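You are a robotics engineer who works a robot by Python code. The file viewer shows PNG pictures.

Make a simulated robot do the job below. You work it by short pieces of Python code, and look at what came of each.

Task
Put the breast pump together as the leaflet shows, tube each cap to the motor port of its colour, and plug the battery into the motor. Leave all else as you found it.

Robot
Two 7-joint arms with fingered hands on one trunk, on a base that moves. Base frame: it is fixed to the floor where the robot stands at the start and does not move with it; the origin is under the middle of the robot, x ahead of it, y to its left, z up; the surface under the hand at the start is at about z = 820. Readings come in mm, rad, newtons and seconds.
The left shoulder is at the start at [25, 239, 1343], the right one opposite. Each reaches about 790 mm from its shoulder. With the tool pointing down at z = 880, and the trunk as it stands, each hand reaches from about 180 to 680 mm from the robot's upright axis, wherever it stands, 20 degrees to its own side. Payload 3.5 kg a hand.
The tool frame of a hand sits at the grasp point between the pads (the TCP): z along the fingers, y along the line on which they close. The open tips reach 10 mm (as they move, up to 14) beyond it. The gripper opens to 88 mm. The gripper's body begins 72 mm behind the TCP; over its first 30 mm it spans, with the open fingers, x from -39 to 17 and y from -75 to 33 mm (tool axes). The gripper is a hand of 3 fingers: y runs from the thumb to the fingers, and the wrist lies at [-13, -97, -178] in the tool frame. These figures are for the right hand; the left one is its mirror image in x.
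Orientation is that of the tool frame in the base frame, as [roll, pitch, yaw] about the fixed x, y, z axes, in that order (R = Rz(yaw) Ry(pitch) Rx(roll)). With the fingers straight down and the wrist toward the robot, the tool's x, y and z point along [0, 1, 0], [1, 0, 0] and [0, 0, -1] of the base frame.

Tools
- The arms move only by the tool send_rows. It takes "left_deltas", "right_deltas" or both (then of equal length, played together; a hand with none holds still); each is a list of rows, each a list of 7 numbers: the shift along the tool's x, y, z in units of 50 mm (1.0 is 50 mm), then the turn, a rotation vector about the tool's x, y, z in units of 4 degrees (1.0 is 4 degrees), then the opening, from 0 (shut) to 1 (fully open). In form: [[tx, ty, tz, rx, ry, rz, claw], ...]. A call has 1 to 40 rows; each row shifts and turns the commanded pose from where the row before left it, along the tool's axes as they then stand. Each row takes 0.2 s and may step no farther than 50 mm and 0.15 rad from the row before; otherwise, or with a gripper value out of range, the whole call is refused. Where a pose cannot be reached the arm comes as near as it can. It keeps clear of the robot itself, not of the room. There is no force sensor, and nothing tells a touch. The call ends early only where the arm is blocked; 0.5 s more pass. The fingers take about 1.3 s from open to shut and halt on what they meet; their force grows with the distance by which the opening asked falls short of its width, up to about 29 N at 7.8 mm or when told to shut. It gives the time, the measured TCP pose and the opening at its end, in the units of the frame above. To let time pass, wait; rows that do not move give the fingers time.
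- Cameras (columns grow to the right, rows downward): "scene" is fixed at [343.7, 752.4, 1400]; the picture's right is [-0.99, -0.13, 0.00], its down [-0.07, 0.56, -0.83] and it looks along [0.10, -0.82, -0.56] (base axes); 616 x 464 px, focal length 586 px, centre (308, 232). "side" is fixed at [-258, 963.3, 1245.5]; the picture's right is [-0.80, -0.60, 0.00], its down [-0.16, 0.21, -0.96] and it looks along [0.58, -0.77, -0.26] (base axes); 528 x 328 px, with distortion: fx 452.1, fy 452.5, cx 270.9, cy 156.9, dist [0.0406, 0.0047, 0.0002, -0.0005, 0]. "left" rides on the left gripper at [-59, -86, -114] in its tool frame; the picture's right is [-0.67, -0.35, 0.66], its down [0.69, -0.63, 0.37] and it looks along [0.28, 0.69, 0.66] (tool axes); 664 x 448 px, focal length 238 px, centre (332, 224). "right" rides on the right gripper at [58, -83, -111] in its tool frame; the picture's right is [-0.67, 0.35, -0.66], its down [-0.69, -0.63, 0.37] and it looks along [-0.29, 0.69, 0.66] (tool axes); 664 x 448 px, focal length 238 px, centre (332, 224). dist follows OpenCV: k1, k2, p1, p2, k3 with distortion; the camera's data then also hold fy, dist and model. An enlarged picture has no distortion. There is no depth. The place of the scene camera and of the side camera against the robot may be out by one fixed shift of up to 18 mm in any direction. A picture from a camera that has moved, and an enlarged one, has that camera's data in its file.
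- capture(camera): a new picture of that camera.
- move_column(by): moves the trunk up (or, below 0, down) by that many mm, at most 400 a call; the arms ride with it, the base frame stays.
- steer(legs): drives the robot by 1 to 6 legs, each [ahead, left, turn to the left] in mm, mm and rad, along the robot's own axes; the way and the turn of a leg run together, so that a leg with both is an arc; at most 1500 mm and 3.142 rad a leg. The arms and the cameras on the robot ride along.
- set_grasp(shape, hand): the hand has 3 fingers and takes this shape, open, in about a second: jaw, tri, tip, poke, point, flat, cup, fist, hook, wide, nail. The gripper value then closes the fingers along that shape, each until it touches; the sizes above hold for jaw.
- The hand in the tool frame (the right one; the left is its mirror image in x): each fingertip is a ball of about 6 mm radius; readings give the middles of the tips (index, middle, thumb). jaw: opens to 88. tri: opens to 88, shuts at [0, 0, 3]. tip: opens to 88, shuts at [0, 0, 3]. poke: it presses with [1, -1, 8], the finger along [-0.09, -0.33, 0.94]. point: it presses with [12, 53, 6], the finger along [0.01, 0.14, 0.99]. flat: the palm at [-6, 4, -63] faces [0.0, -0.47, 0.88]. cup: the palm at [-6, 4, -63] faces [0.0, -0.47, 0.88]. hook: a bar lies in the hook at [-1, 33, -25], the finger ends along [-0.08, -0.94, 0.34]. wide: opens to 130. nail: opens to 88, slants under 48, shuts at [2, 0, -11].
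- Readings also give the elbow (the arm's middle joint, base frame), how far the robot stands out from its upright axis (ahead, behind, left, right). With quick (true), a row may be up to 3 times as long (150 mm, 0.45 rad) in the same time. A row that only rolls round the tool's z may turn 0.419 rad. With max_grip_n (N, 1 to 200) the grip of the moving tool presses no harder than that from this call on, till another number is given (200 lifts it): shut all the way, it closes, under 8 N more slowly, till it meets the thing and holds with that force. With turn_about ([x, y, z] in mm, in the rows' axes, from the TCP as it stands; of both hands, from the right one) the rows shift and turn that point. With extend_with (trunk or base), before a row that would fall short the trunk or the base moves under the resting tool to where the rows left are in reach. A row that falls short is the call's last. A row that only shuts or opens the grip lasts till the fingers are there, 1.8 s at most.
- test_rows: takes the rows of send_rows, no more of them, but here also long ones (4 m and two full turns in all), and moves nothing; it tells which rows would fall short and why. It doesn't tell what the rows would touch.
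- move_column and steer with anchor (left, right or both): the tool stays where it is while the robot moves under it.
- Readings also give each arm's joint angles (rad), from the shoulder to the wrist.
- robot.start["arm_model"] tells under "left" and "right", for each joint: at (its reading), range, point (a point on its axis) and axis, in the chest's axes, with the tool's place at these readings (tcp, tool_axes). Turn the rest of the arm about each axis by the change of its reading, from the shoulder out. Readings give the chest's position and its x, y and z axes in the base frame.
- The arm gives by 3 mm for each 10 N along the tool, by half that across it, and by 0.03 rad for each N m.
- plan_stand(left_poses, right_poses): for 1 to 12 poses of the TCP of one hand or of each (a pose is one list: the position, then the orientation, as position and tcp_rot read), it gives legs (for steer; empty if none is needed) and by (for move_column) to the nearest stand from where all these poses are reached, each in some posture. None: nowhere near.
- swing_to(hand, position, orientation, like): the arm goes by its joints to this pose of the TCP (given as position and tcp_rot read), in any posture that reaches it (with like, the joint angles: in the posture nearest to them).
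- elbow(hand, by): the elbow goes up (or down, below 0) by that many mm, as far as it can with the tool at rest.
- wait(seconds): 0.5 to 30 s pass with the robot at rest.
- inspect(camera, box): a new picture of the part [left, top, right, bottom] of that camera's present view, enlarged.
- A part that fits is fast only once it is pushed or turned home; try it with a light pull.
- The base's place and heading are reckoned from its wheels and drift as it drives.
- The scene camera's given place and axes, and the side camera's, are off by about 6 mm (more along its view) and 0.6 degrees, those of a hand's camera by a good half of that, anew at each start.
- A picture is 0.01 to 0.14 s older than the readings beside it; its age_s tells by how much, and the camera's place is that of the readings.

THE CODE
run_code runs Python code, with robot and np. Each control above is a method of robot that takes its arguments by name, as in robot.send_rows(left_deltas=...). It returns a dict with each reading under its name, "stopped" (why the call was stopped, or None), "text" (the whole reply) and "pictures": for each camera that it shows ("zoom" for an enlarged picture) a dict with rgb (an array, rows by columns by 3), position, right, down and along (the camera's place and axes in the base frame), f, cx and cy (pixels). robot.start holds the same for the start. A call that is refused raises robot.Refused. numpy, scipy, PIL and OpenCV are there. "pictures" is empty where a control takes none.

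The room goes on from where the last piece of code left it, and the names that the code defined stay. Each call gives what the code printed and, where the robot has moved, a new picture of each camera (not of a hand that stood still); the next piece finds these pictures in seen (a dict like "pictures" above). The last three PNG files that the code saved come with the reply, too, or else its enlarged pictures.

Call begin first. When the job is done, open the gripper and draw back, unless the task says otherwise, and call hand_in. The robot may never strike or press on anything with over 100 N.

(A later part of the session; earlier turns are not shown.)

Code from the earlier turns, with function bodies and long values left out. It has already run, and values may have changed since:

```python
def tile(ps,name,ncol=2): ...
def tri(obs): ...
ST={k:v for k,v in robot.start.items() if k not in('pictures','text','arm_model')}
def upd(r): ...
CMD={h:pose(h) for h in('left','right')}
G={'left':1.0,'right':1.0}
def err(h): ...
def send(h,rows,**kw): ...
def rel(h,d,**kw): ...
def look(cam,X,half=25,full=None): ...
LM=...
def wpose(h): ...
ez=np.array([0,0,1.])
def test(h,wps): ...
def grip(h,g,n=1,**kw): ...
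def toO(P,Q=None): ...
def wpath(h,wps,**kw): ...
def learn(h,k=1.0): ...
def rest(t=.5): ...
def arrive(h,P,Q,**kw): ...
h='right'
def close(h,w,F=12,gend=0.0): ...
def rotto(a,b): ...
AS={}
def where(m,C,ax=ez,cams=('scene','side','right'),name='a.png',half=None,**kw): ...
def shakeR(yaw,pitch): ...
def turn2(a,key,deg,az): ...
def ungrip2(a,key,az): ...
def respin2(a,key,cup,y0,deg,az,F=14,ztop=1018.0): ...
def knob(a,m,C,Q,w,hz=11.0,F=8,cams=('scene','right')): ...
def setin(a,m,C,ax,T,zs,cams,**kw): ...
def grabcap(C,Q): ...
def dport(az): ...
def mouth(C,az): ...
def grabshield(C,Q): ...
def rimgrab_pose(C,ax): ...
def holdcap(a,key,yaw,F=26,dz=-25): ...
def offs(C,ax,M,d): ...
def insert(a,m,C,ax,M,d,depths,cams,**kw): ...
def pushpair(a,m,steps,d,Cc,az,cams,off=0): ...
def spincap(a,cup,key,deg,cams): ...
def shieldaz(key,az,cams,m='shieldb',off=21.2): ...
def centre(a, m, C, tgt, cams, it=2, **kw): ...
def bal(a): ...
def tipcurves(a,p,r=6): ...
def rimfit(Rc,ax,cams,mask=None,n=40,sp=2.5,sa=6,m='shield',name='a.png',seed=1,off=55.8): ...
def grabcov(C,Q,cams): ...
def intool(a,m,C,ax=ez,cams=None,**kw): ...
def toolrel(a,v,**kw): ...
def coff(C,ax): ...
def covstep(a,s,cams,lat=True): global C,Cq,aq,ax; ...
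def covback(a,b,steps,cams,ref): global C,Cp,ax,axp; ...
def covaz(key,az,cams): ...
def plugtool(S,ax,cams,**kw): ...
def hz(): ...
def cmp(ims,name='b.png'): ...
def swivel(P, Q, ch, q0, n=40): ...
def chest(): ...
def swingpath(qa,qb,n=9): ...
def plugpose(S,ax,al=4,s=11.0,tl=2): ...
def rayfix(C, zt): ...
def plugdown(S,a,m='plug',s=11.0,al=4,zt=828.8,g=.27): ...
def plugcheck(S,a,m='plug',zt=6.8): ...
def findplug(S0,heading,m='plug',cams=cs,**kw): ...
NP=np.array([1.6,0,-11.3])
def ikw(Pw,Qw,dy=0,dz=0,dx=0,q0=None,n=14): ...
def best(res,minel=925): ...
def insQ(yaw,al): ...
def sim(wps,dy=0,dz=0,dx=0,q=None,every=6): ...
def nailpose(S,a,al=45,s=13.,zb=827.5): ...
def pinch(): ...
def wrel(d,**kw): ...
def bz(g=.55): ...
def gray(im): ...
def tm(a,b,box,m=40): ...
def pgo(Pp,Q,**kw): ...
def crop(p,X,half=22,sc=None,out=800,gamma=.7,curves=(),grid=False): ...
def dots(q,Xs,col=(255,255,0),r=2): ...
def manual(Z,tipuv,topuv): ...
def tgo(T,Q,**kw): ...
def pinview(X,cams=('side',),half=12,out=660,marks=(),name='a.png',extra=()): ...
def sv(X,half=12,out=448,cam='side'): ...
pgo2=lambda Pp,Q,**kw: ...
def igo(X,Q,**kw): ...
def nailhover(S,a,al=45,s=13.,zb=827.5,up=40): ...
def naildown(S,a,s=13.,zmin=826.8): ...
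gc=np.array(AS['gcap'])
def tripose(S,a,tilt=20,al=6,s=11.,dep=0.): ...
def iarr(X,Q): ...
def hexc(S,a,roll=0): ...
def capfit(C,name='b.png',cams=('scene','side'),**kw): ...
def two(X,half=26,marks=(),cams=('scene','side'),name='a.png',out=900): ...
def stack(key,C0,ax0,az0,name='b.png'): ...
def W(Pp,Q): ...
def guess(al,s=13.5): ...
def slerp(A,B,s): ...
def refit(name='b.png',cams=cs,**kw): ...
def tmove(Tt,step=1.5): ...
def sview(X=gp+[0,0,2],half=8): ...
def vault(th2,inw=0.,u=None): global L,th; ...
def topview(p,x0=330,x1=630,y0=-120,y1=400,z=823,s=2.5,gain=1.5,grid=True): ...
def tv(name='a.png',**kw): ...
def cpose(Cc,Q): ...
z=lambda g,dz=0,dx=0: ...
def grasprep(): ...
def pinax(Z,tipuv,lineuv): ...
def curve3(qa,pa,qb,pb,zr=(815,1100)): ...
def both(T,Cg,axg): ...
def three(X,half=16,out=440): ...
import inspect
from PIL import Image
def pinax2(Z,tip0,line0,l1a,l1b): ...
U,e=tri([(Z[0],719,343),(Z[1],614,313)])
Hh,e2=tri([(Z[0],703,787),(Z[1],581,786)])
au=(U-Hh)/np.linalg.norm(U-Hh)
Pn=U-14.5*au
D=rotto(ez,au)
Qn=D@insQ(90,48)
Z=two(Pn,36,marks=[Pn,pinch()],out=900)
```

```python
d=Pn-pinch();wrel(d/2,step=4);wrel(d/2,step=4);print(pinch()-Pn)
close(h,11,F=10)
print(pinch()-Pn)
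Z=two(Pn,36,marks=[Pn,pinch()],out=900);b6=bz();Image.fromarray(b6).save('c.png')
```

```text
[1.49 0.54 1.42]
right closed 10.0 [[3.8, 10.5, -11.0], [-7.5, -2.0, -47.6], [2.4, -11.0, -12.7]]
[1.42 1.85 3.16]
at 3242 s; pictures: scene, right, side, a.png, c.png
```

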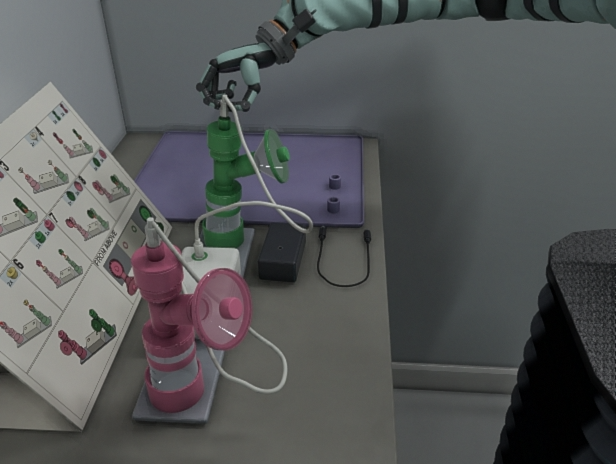

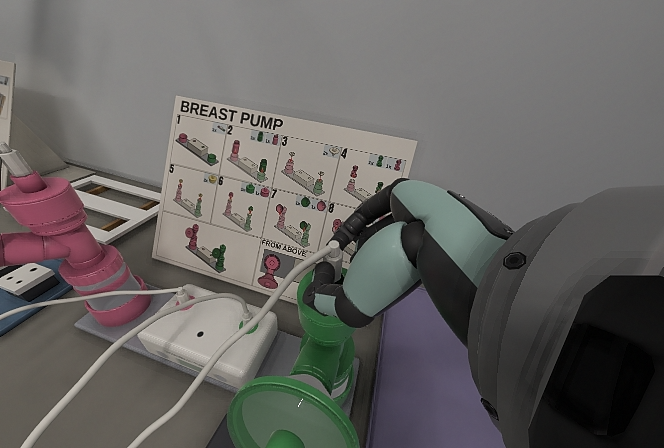

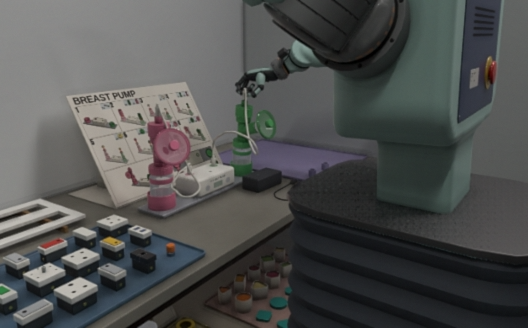

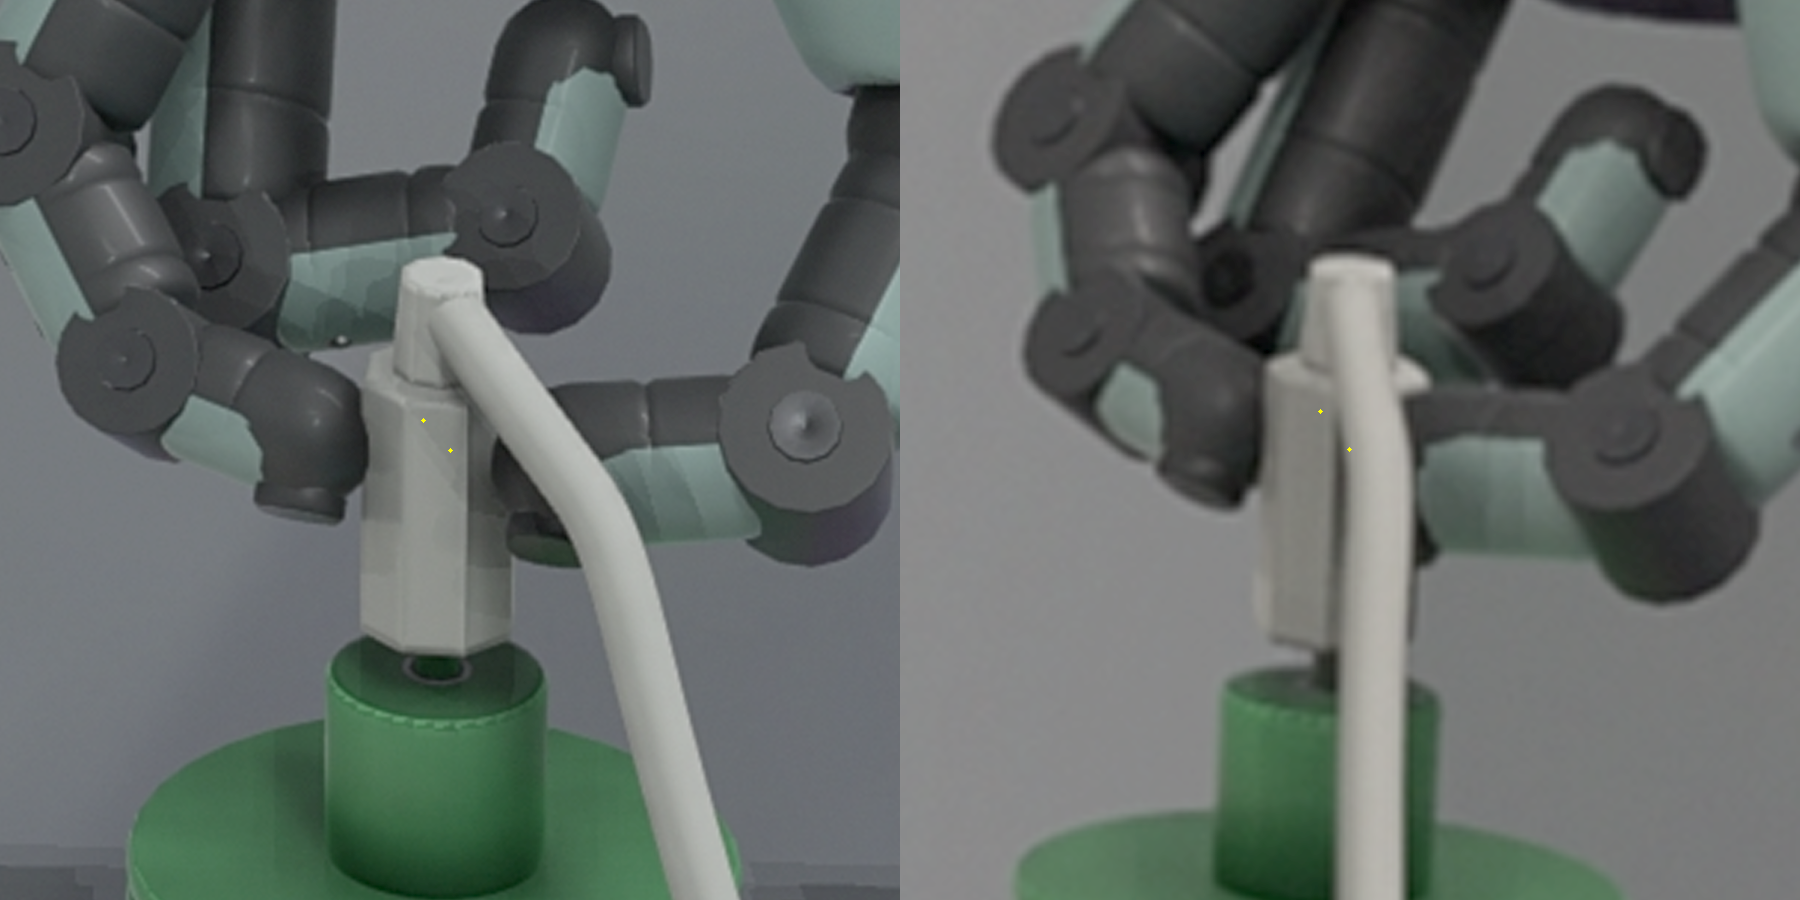

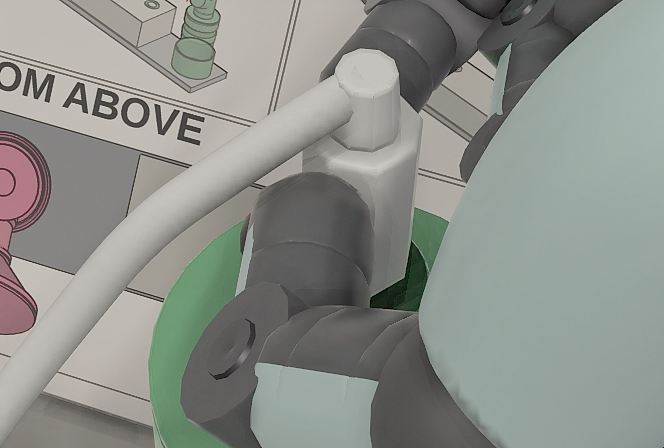

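```python
def wcmd():
    # commanded pose in world
    P,Q=CMD[h];return P,Q
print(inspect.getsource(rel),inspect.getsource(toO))
p,R=wpose(h);Pn0=p+R@NP
learn(h)
Qv=insQ(90,48);dd=np.array([26,-9.5,-1.2])
wpath(h,[W(Pn0+dd*s+[0,0,.8*s*(1-s)],slerp(R,Qv,s)) for s in (.25,.5,.75,1)],step=2.5,astep=1,quiet=True);rest()
print(pinch(),err(h),ST['right_width'])
Cg,axg=where('cap',np.array([595,-16,1052.5]),ez,cams=('scene','side'),name='b.png',n=24,sp=2,sa=1.2,ranges=(4,2.5,1.5,1,.6))
X=Cg+[0,0,14];Z=two(X,32,marks=[Cg],out=900)
```

```text
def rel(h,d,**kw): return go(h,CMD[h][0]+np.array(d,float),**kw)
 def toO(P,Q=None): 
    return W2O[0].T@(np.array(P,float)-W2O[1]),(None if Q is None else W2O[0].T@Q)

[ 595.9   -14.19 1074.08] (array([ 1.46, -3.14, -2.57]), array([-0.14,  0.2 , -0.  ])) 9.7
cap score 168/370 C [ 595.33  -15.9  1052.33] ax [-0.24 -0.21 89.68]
at 3245 s; pictures: scene, right, side, b.png, a.png
```

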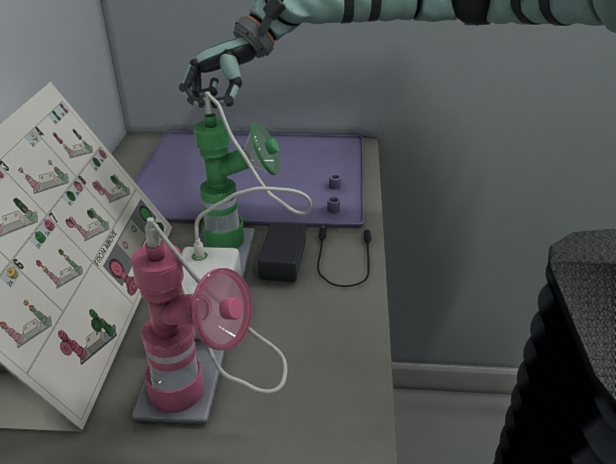

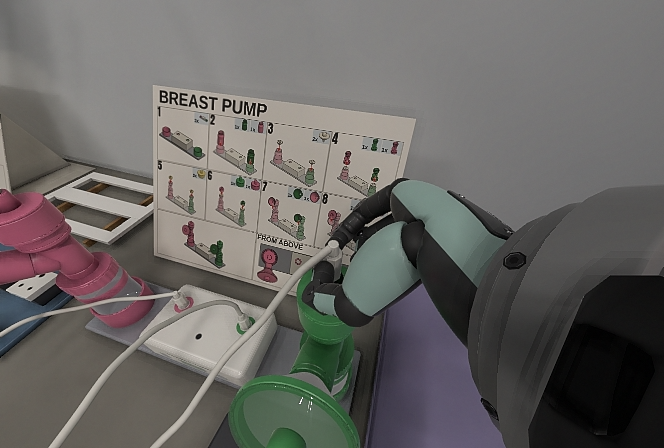

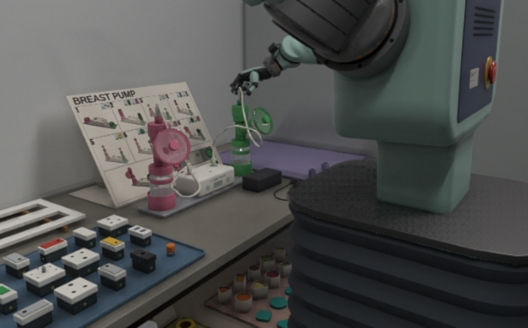

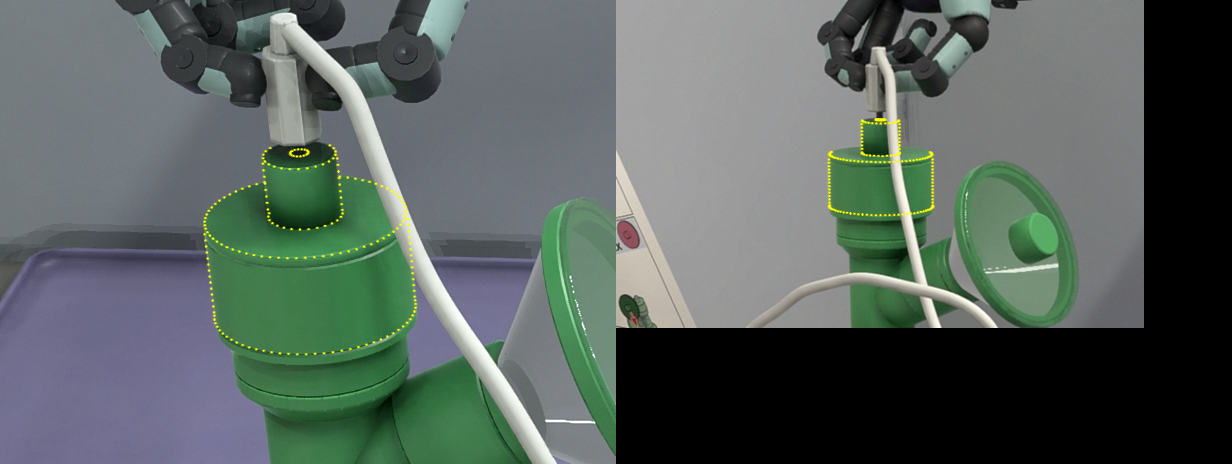

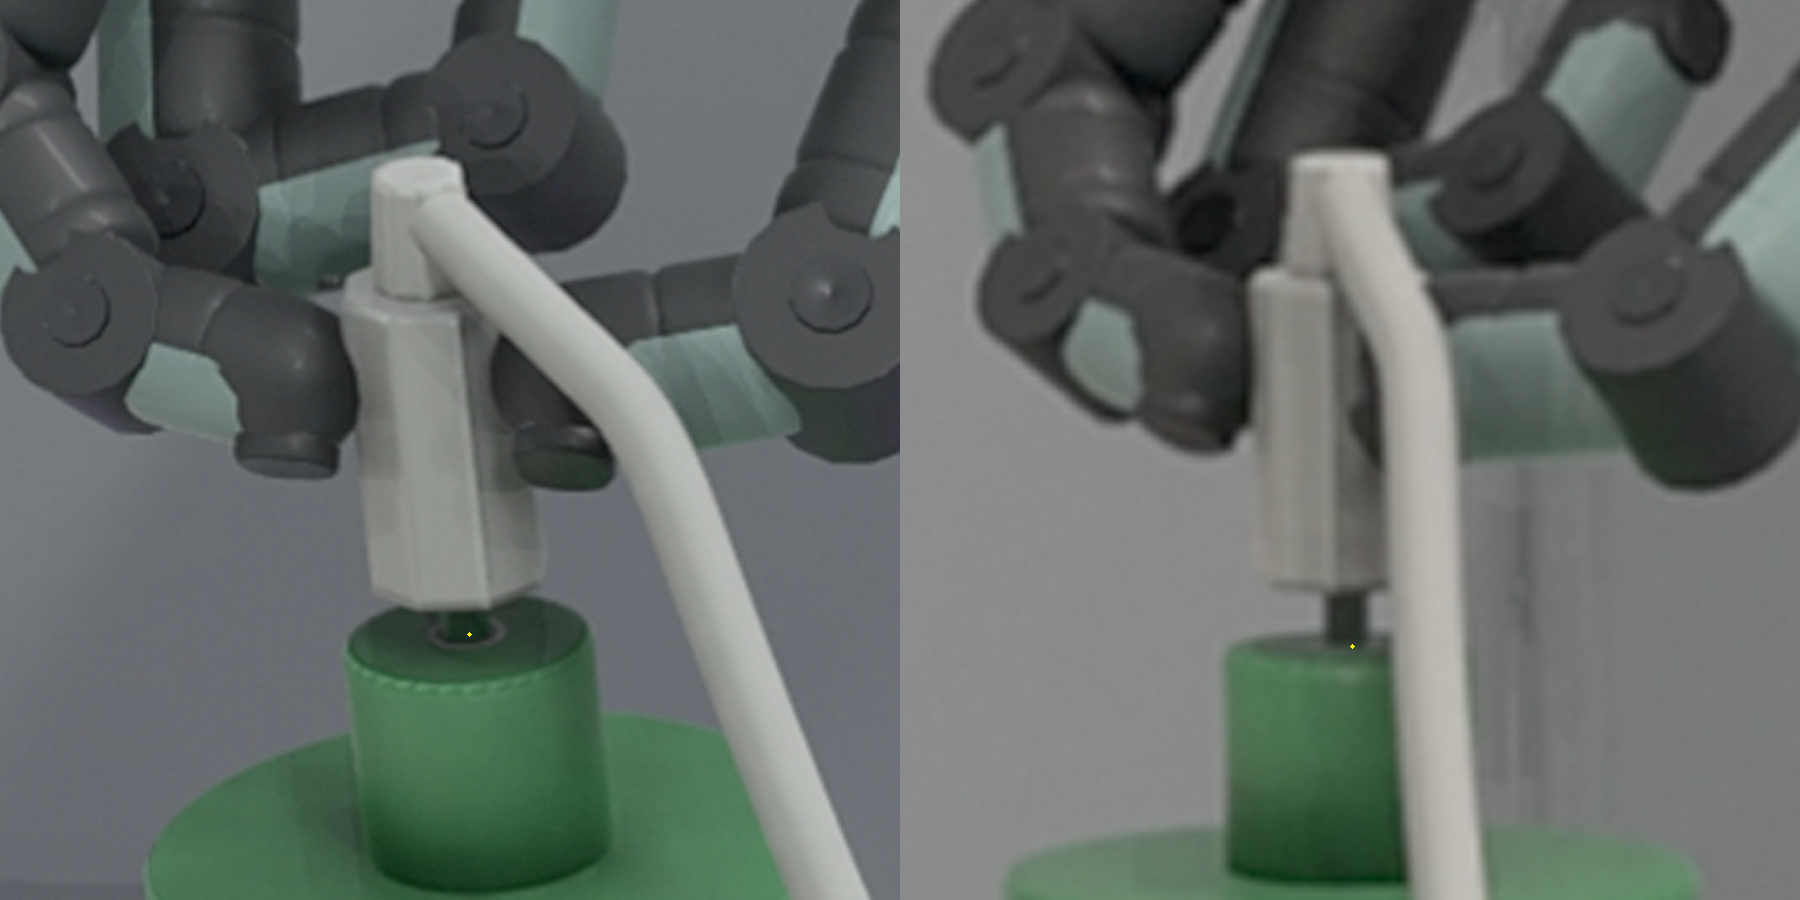

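```python
grip(h,0.0,3,max_grip_n=20);e0=err(h)[0];Z0=[crop(look(c,X,32),X,32,out=900) for c in ('scene','side')];b6=bz()
def pushstep(d):
    global Z
    wrel(d);e=err(h)[0]-e0
    Z=[crop(look(c,X,32),X,32,out=900) for c in ('scene','side')]
    s0=tm(Z0[0]['rgb'],Z[0]['rgb'],(330,700,630,890),60);s1=tm(Z0[1]['rgb'],Z[1]['rgb'],(290,700,420,890),60);s2=tm(Z0[1]['rgb'],Z[1]['rgb'],(370,135,510,180),80)
    print(e,'cap',s0,s1,'plug',s2,ST['right_width'],tm(b6,bz(),(330,45,405,150)));return e,s0,s1,s2
for i in range(9):
    e,s0,s1,s2=pushstep([0,0,-1.3])
    if e[2]>7 or abs(s0[0])>40 or abs(s1[0])>40 or s2[1]>54: break
tile(Z,'a.png',2)
```

```text
right width 8.9 [[3.8, 10.5, -11.0], [-7.1, -2.5, -48.5], [1.9, -9.7, -12.1]]
[0.  0.  0.8] cap [-0.41 -0.28  1.  ] [-0.1   0.22  1.  ] plug [-0.23  0.2   1.  ] 8.9 [ 1.84 -3.13  1.  ]
[-1.7  0.9  2.1] cap [ -6.43 -13.15   0.99] [ 6.9  -6.21  1.  ] plug [ 6.38 -4.28  0.99] 7.7 [ 21.84 -10.9    0.97]
[-0.7  2.8  1.4] cap [-10.82 -42.87   0.97] [ 30.31 -21.21   0.99] plug [ 27.51 -16.14   0.99] 1.2 [17.76  5.72  0.52]
[-1.6  1.8  3. ] cap [-10.77 -40.55   0.98] [ 30.21 -19.43   0.99] plug [ 21.85 -14.61   0.99] 0.1 [20.91  9.2   0.53]
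[-1.6  1.2  1.7] cap [ -9.22 -44.38   0.98] [ 34.74 -20.93   0.99] plug [ 26.87 -13.52   0.99] 0.1 [27.74  6.86  0.54]
[-0.1  1.8  0.8] cap [ -8.58 -44.65   0.98] [ 35.56 -20.98   0.99] plug [ 27.96 -13.59   0.99] 0.1 [26.52  4.68  0.53]
[-0.9  0.5  2.9] cap [ -8.14 -44.7    0.97] [ 36.33 -20.92   0.99] plug [ 29.17 -13.69   0.98] 0.1 [25.41 -3.65  0.53]
[-1.6  0.   1.2] cap [ -4.8  -50.21   0.95] [ 44.4  -23.68   0.98] plug [ 39.75 -16.17   0.98] 0.1 [ 24.73 -10.13   0.52]
at 3255 s; pictures: scene, right, side, a.png
```

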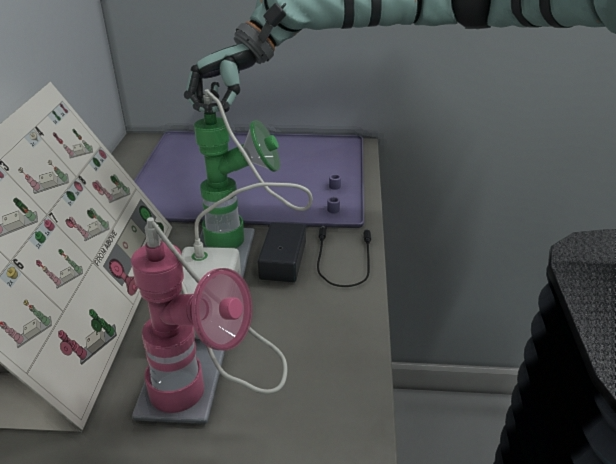

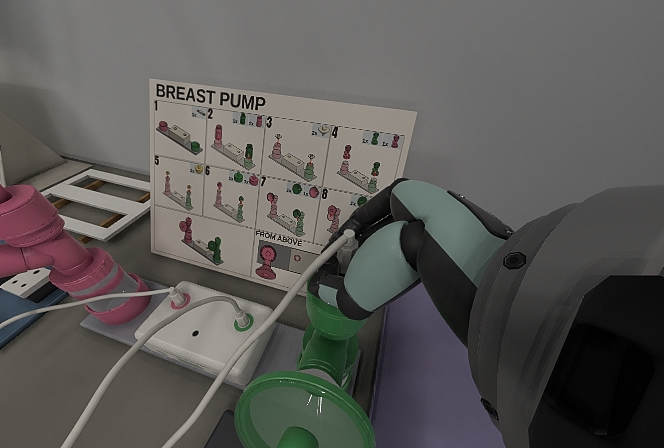

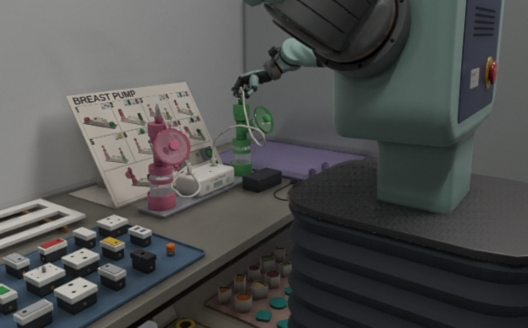

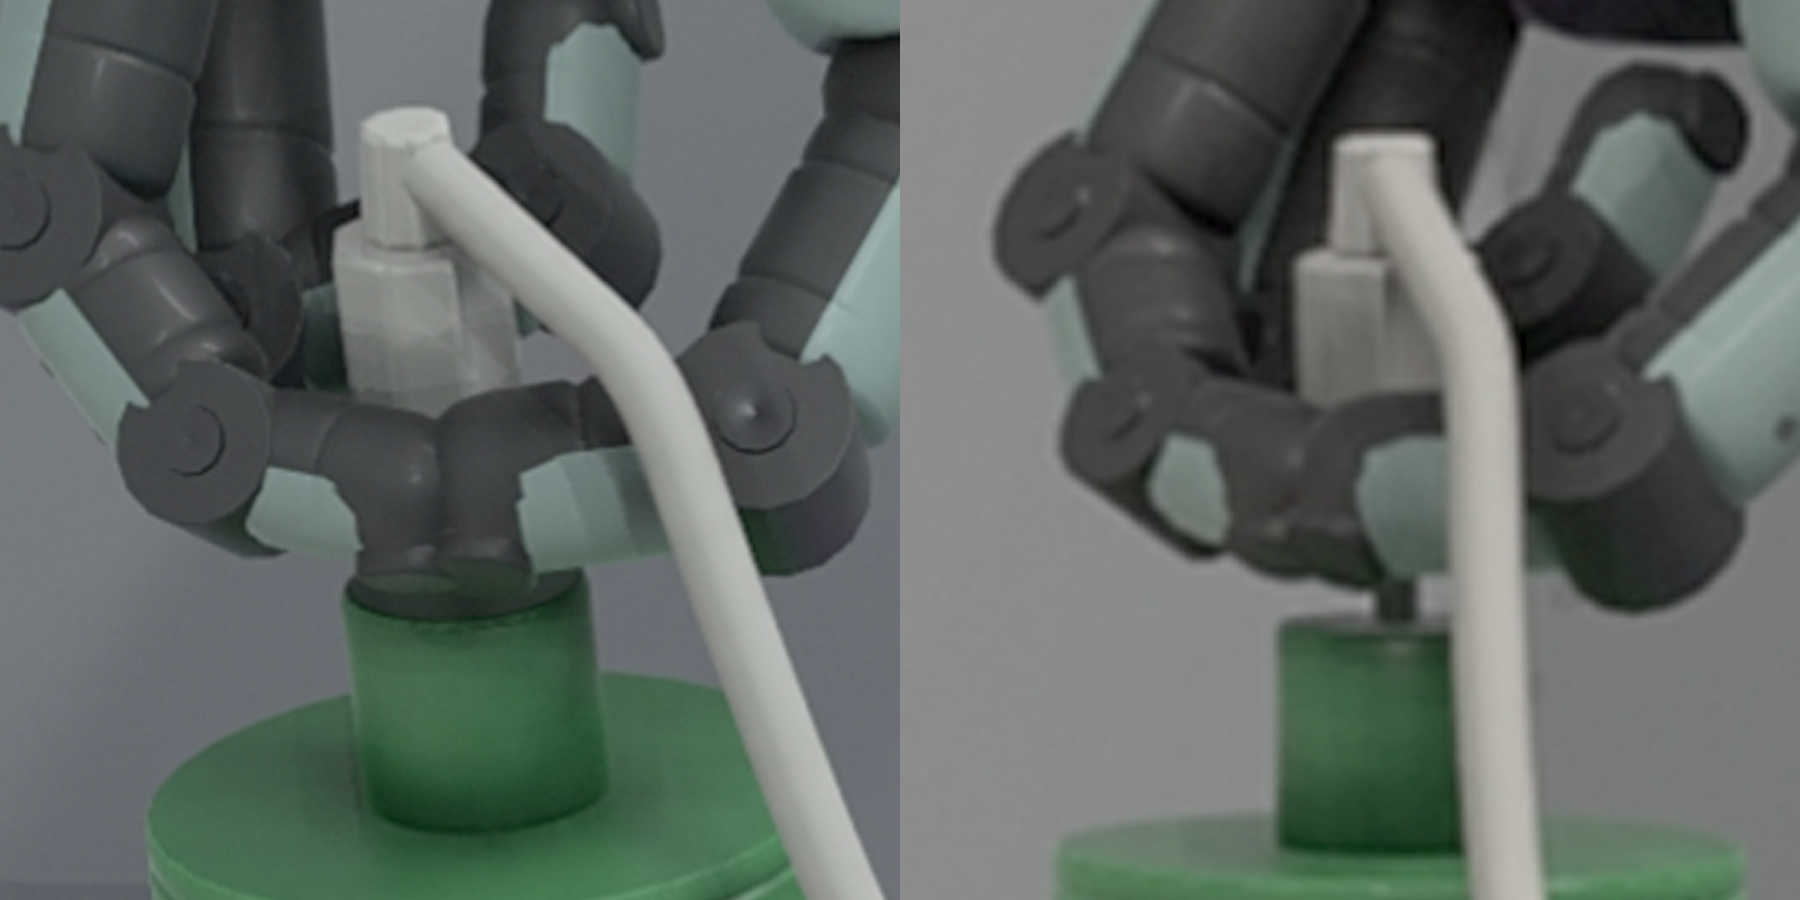

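```python
send(h,[[0,0,0,0,0,0,float(g)] for g in np.linspace(.03,.22,10)],max_grip_n=10);G[h]=.22;grip(h,.27,2)
wrel([0,0,8],step=3)
Cg,axg=where('cap',np.array([595,-17,1052.5]),ez,cams=('scene','side'),name='b.png',n=24,sp=2,sa=1.2,ranges=(4,2.5,1.5,1,.6))
X=Cg+[0,0,14];Z=two(X,32,marks=[Cg,pinch()],out=900);print(pinch(),ST['right_fingertips']);Image.fromarray(bz()).save('c.png')
```

```text
right width 23.8 [[2.3, 18.0, -10.8], [-7.9, -2.8, -39.1], [1.8, -17.6, -13.0]]
cap score 168/371 C [ 590.04  -14.03 1052.47] ax [-1.24  0.36 88.71]
[ 595.43  -14.81 1071.42] [[2.3, 18.0, -10.8], [-7.9, -2.8, -39.1], [1.8, -17.6, -13.0]]
at 3260 s; pictures: scene, right, side, b.png, a.png, c.png
```

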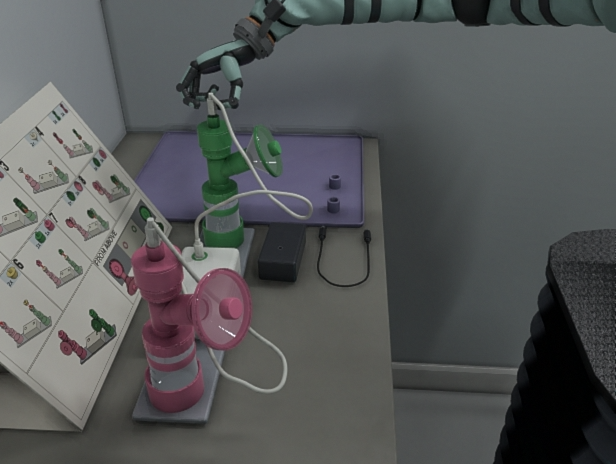

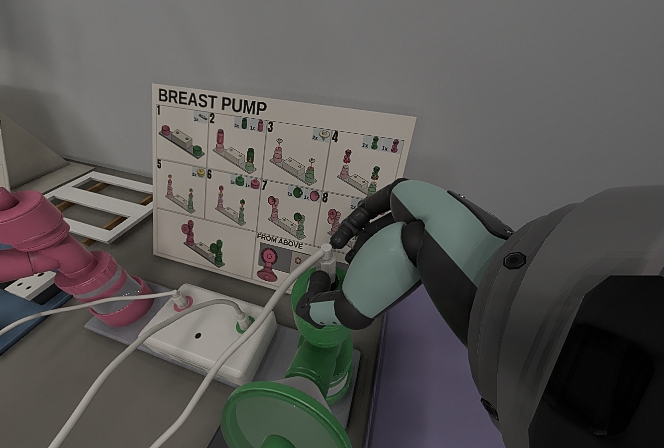

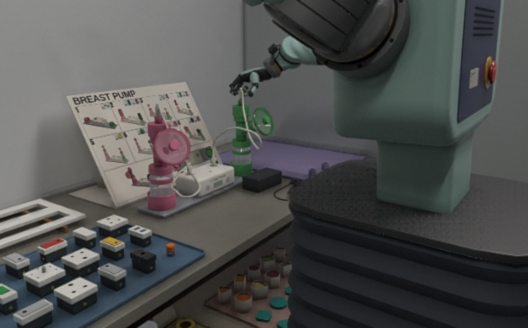

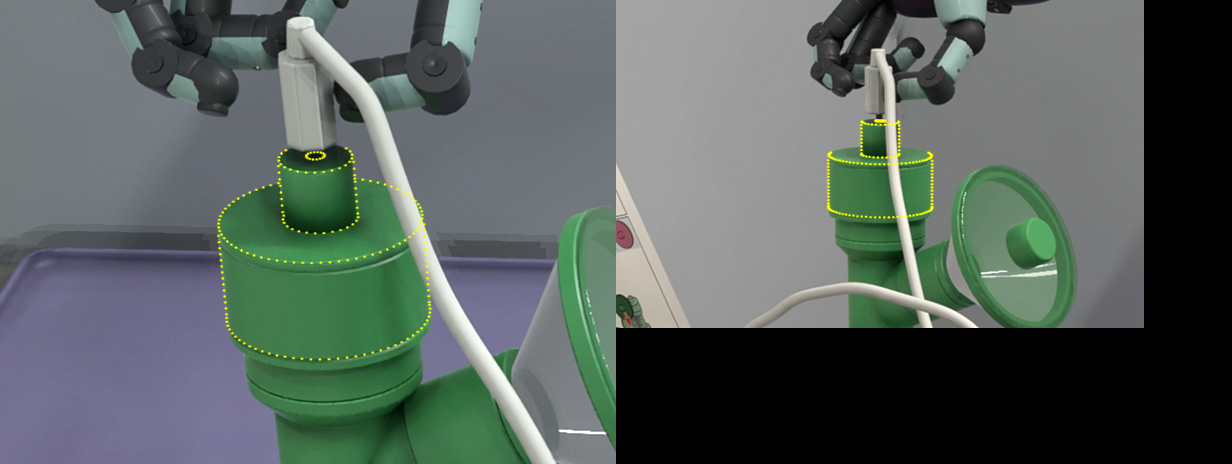

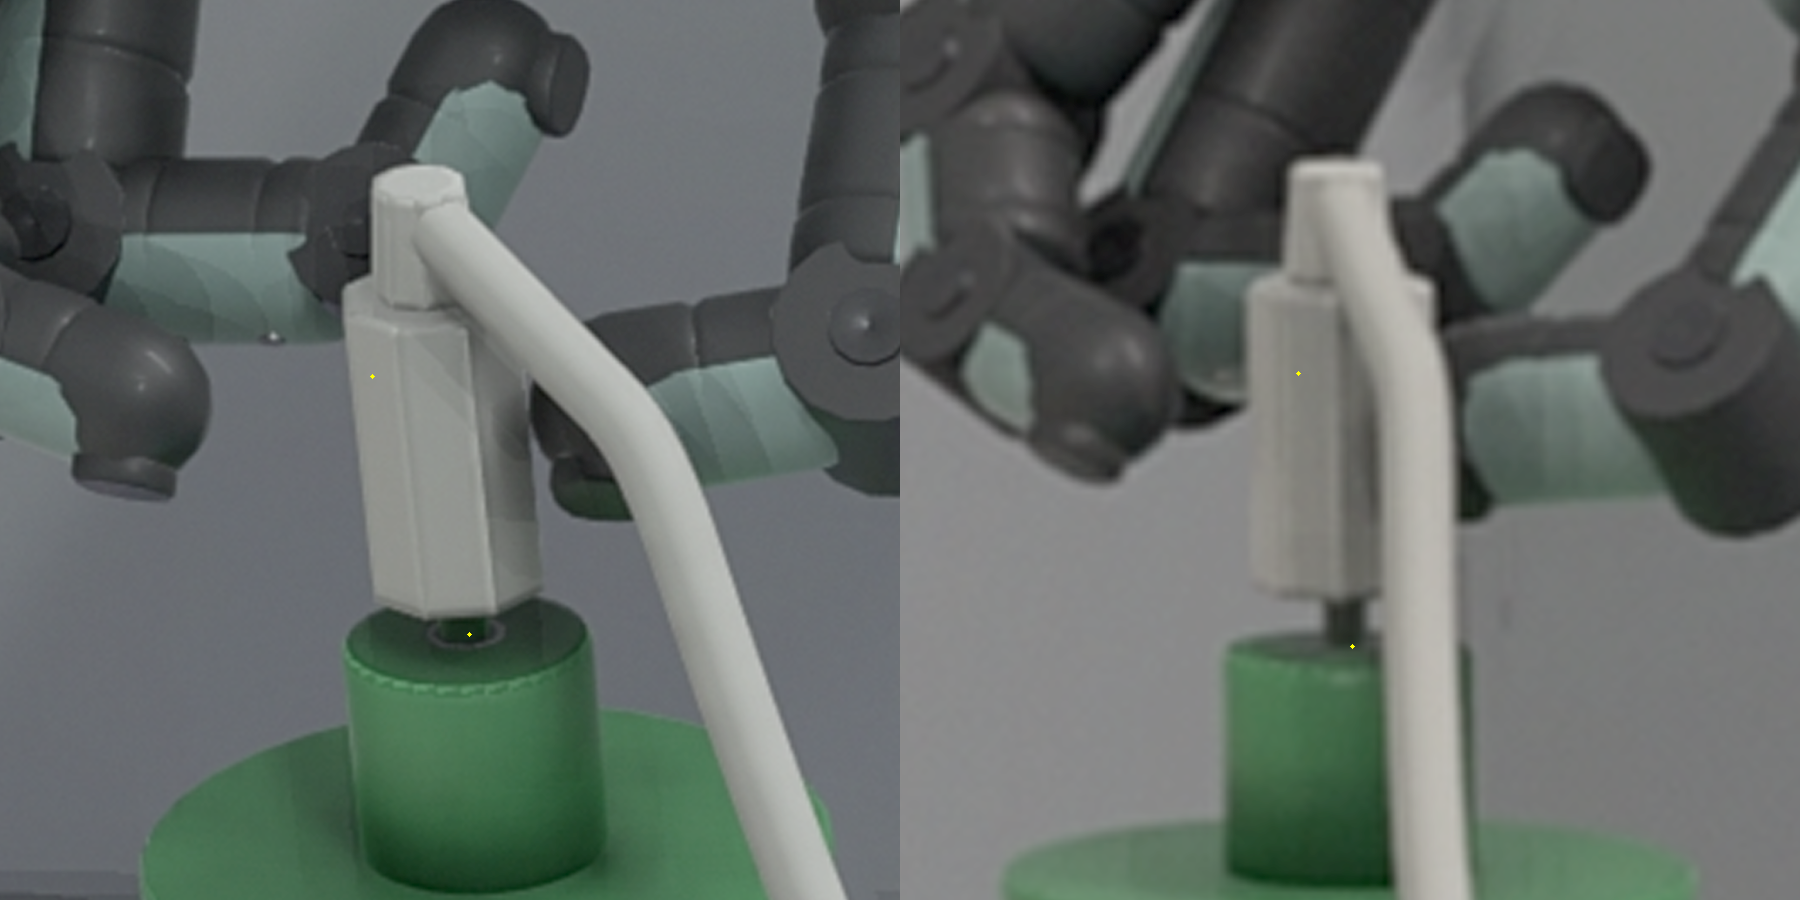

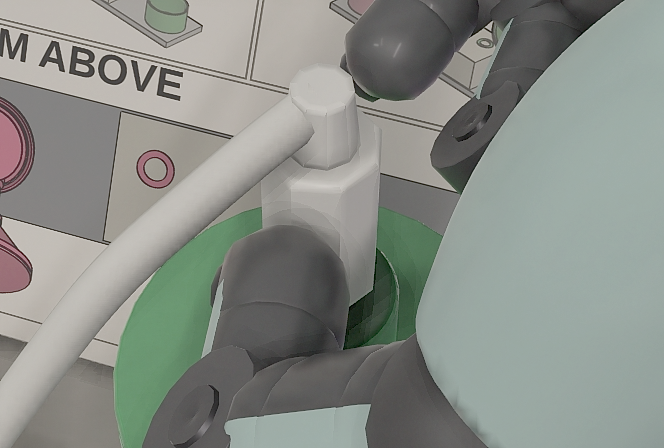

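```python
wrel([-1,-1.3,-1]);close(h,11,F=8);print(pinch())
def capfit(C0,ax0=ez,name='b.png'):
    global Cg,axg
    Cg,axg=where('cap',np.array(C0,float),ax0,cams=('scene','side'),name=name,n=24,sp=2,sa=1.2,ranges=(4,2.5,1.5,1,.6));print('base',Cg-222*axg);return Cg,axg
capfit([594,-15,1052.4])
X=Cg+[0,0,14];Z=two(X,32,marks=[Cg,pinch()],out=900);b6=bz();Image.fromarray(b6).save('c.png')
print(LM)
```

```text
right closed 9.7 [[3.3, 10.4, -11.2], [-7.8, -3.7, -46.3], [2.3, -12.8, -12.1]]
[ 593.92  -14.69 1070.13]
cap score 166/370 C [ 593.74  -14.69 1052.26] ax [-0.3   0.12 89.67]
base [594.91 -15.17 830.26]
{'pport': array([591.12, 193.88, 881.25]), 'gport': array([597.59,  98.13, 881.31]), 'mport': array([564.43, 143.99, 881.28]), 'bat': array([489.19,  36.46, 860.36]), 'pcap': array([ 627.02, -129.36,  865.45]), 'gcap': array([ 632.23, -214.21,  865.49]), 'w1': array([ 422.38, -141.79,  853.83]), 'w2': array([ 427.55, -226.54,  853.94]), 'y1': array([ 432.76, -311.41,  843.15]), 'y2': array([ 437.88, -396.34,  843.08])}
at 3264 s; pictures: scene, right, side, b.png, a.png, c.png
```

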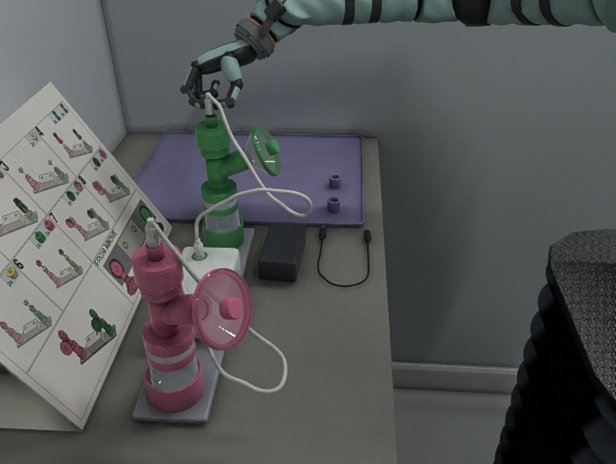

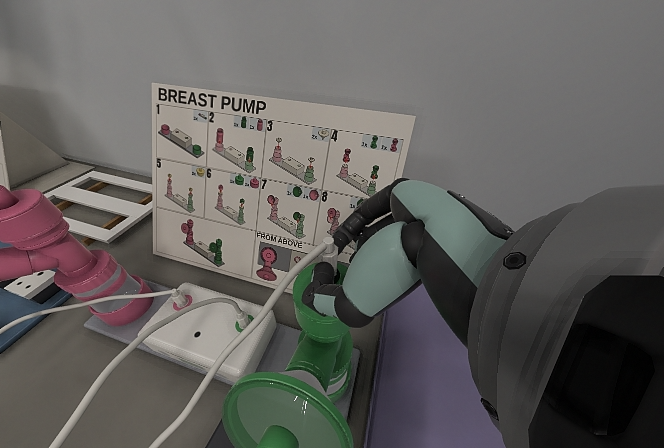

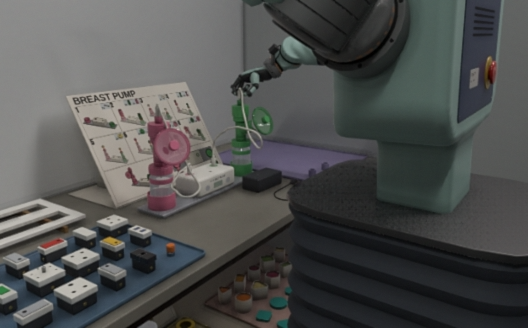

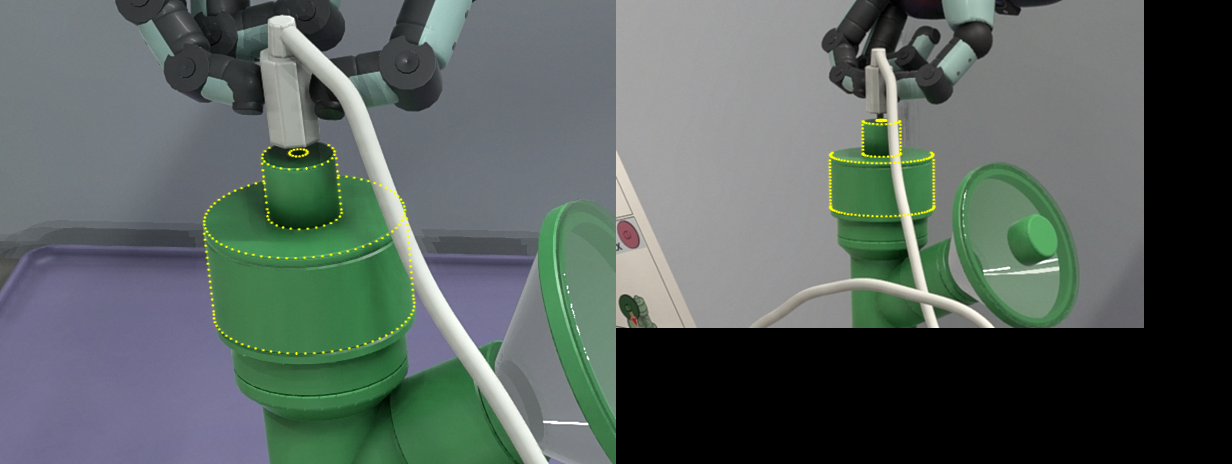

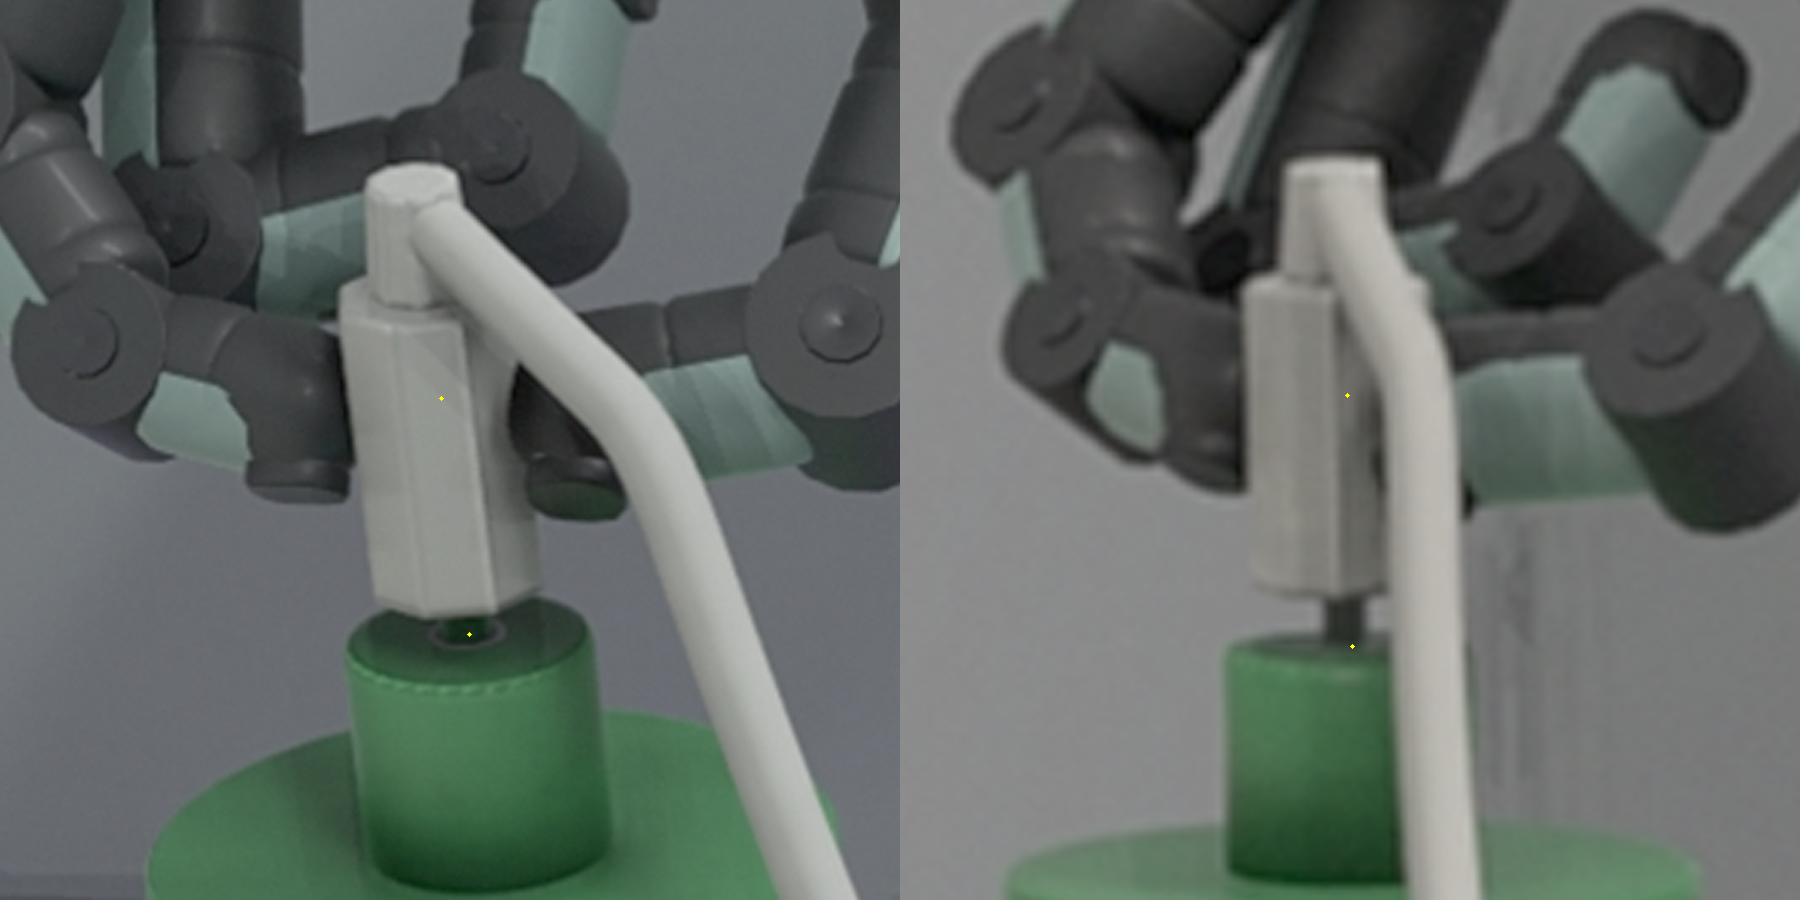

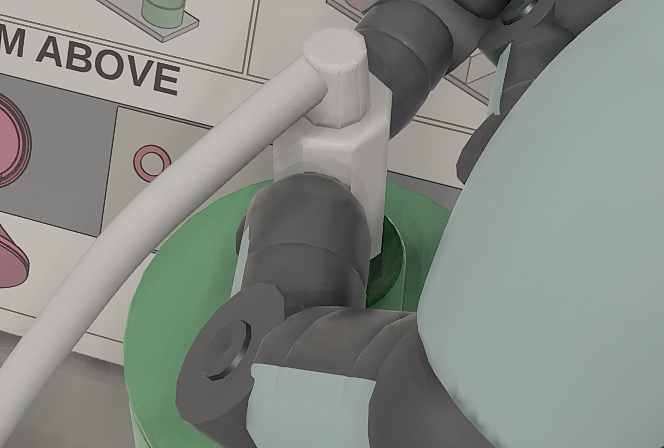

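```python
learn(h);p,R=wpose(h);Pn0=p+R@NP;off=Pn0-Cg-18*axg
def leanto(C,ax,n=4):
    p,R_=wpose(h);P0=p+R_@NP;ax=np.array(ax,float)/np.linalg.norm(ax);Dn=rotto(ez,ax);P1=np.array(C)+18*ax+Dn@off;Q1=Dn@Qv
    wpath(h,[W(P0+(P1-P0)*s,slerp(R_,Q1,s)) for s in np.linspace(0,1,n+1)[1:]],step=2.5,astep=1,quiet=True);rest();print(pinch(),err(h)[0],ST['right_width'])
    return capfit(C,ax)
leanto([603,-17.5,1053.0],[.047,-.014,1])
if ST['right_width']>8: leanto([611.5,-20.5,1053.2],[.095,-.03,1])
Z=two(np.array([594,-15,880.]),60,out=800);Image.fromarray(bz()).save('c.png')
```

```text
[ 602.44  -17.07 1070.94] [-0.94 -2.1  -3.01] 9.6
cap score 152/351 C [ 602.57  -17.31 1053.06] ax [ 2.79 -0.87 87.08]
base [591.77 -13.94 831.35]
[ 612.65  -22.13 1071.77] [ 0.1  -3.38 -1.9 ] 9.6
cap score 139/338 C [ 611.94  -20.63 1053.32] ax [ 5.69 -2.11 83.93]
base [589.95 -12.46 832.56]
at 3269 s; pictures: scene, right, side, b.png, a.png, c.png
```

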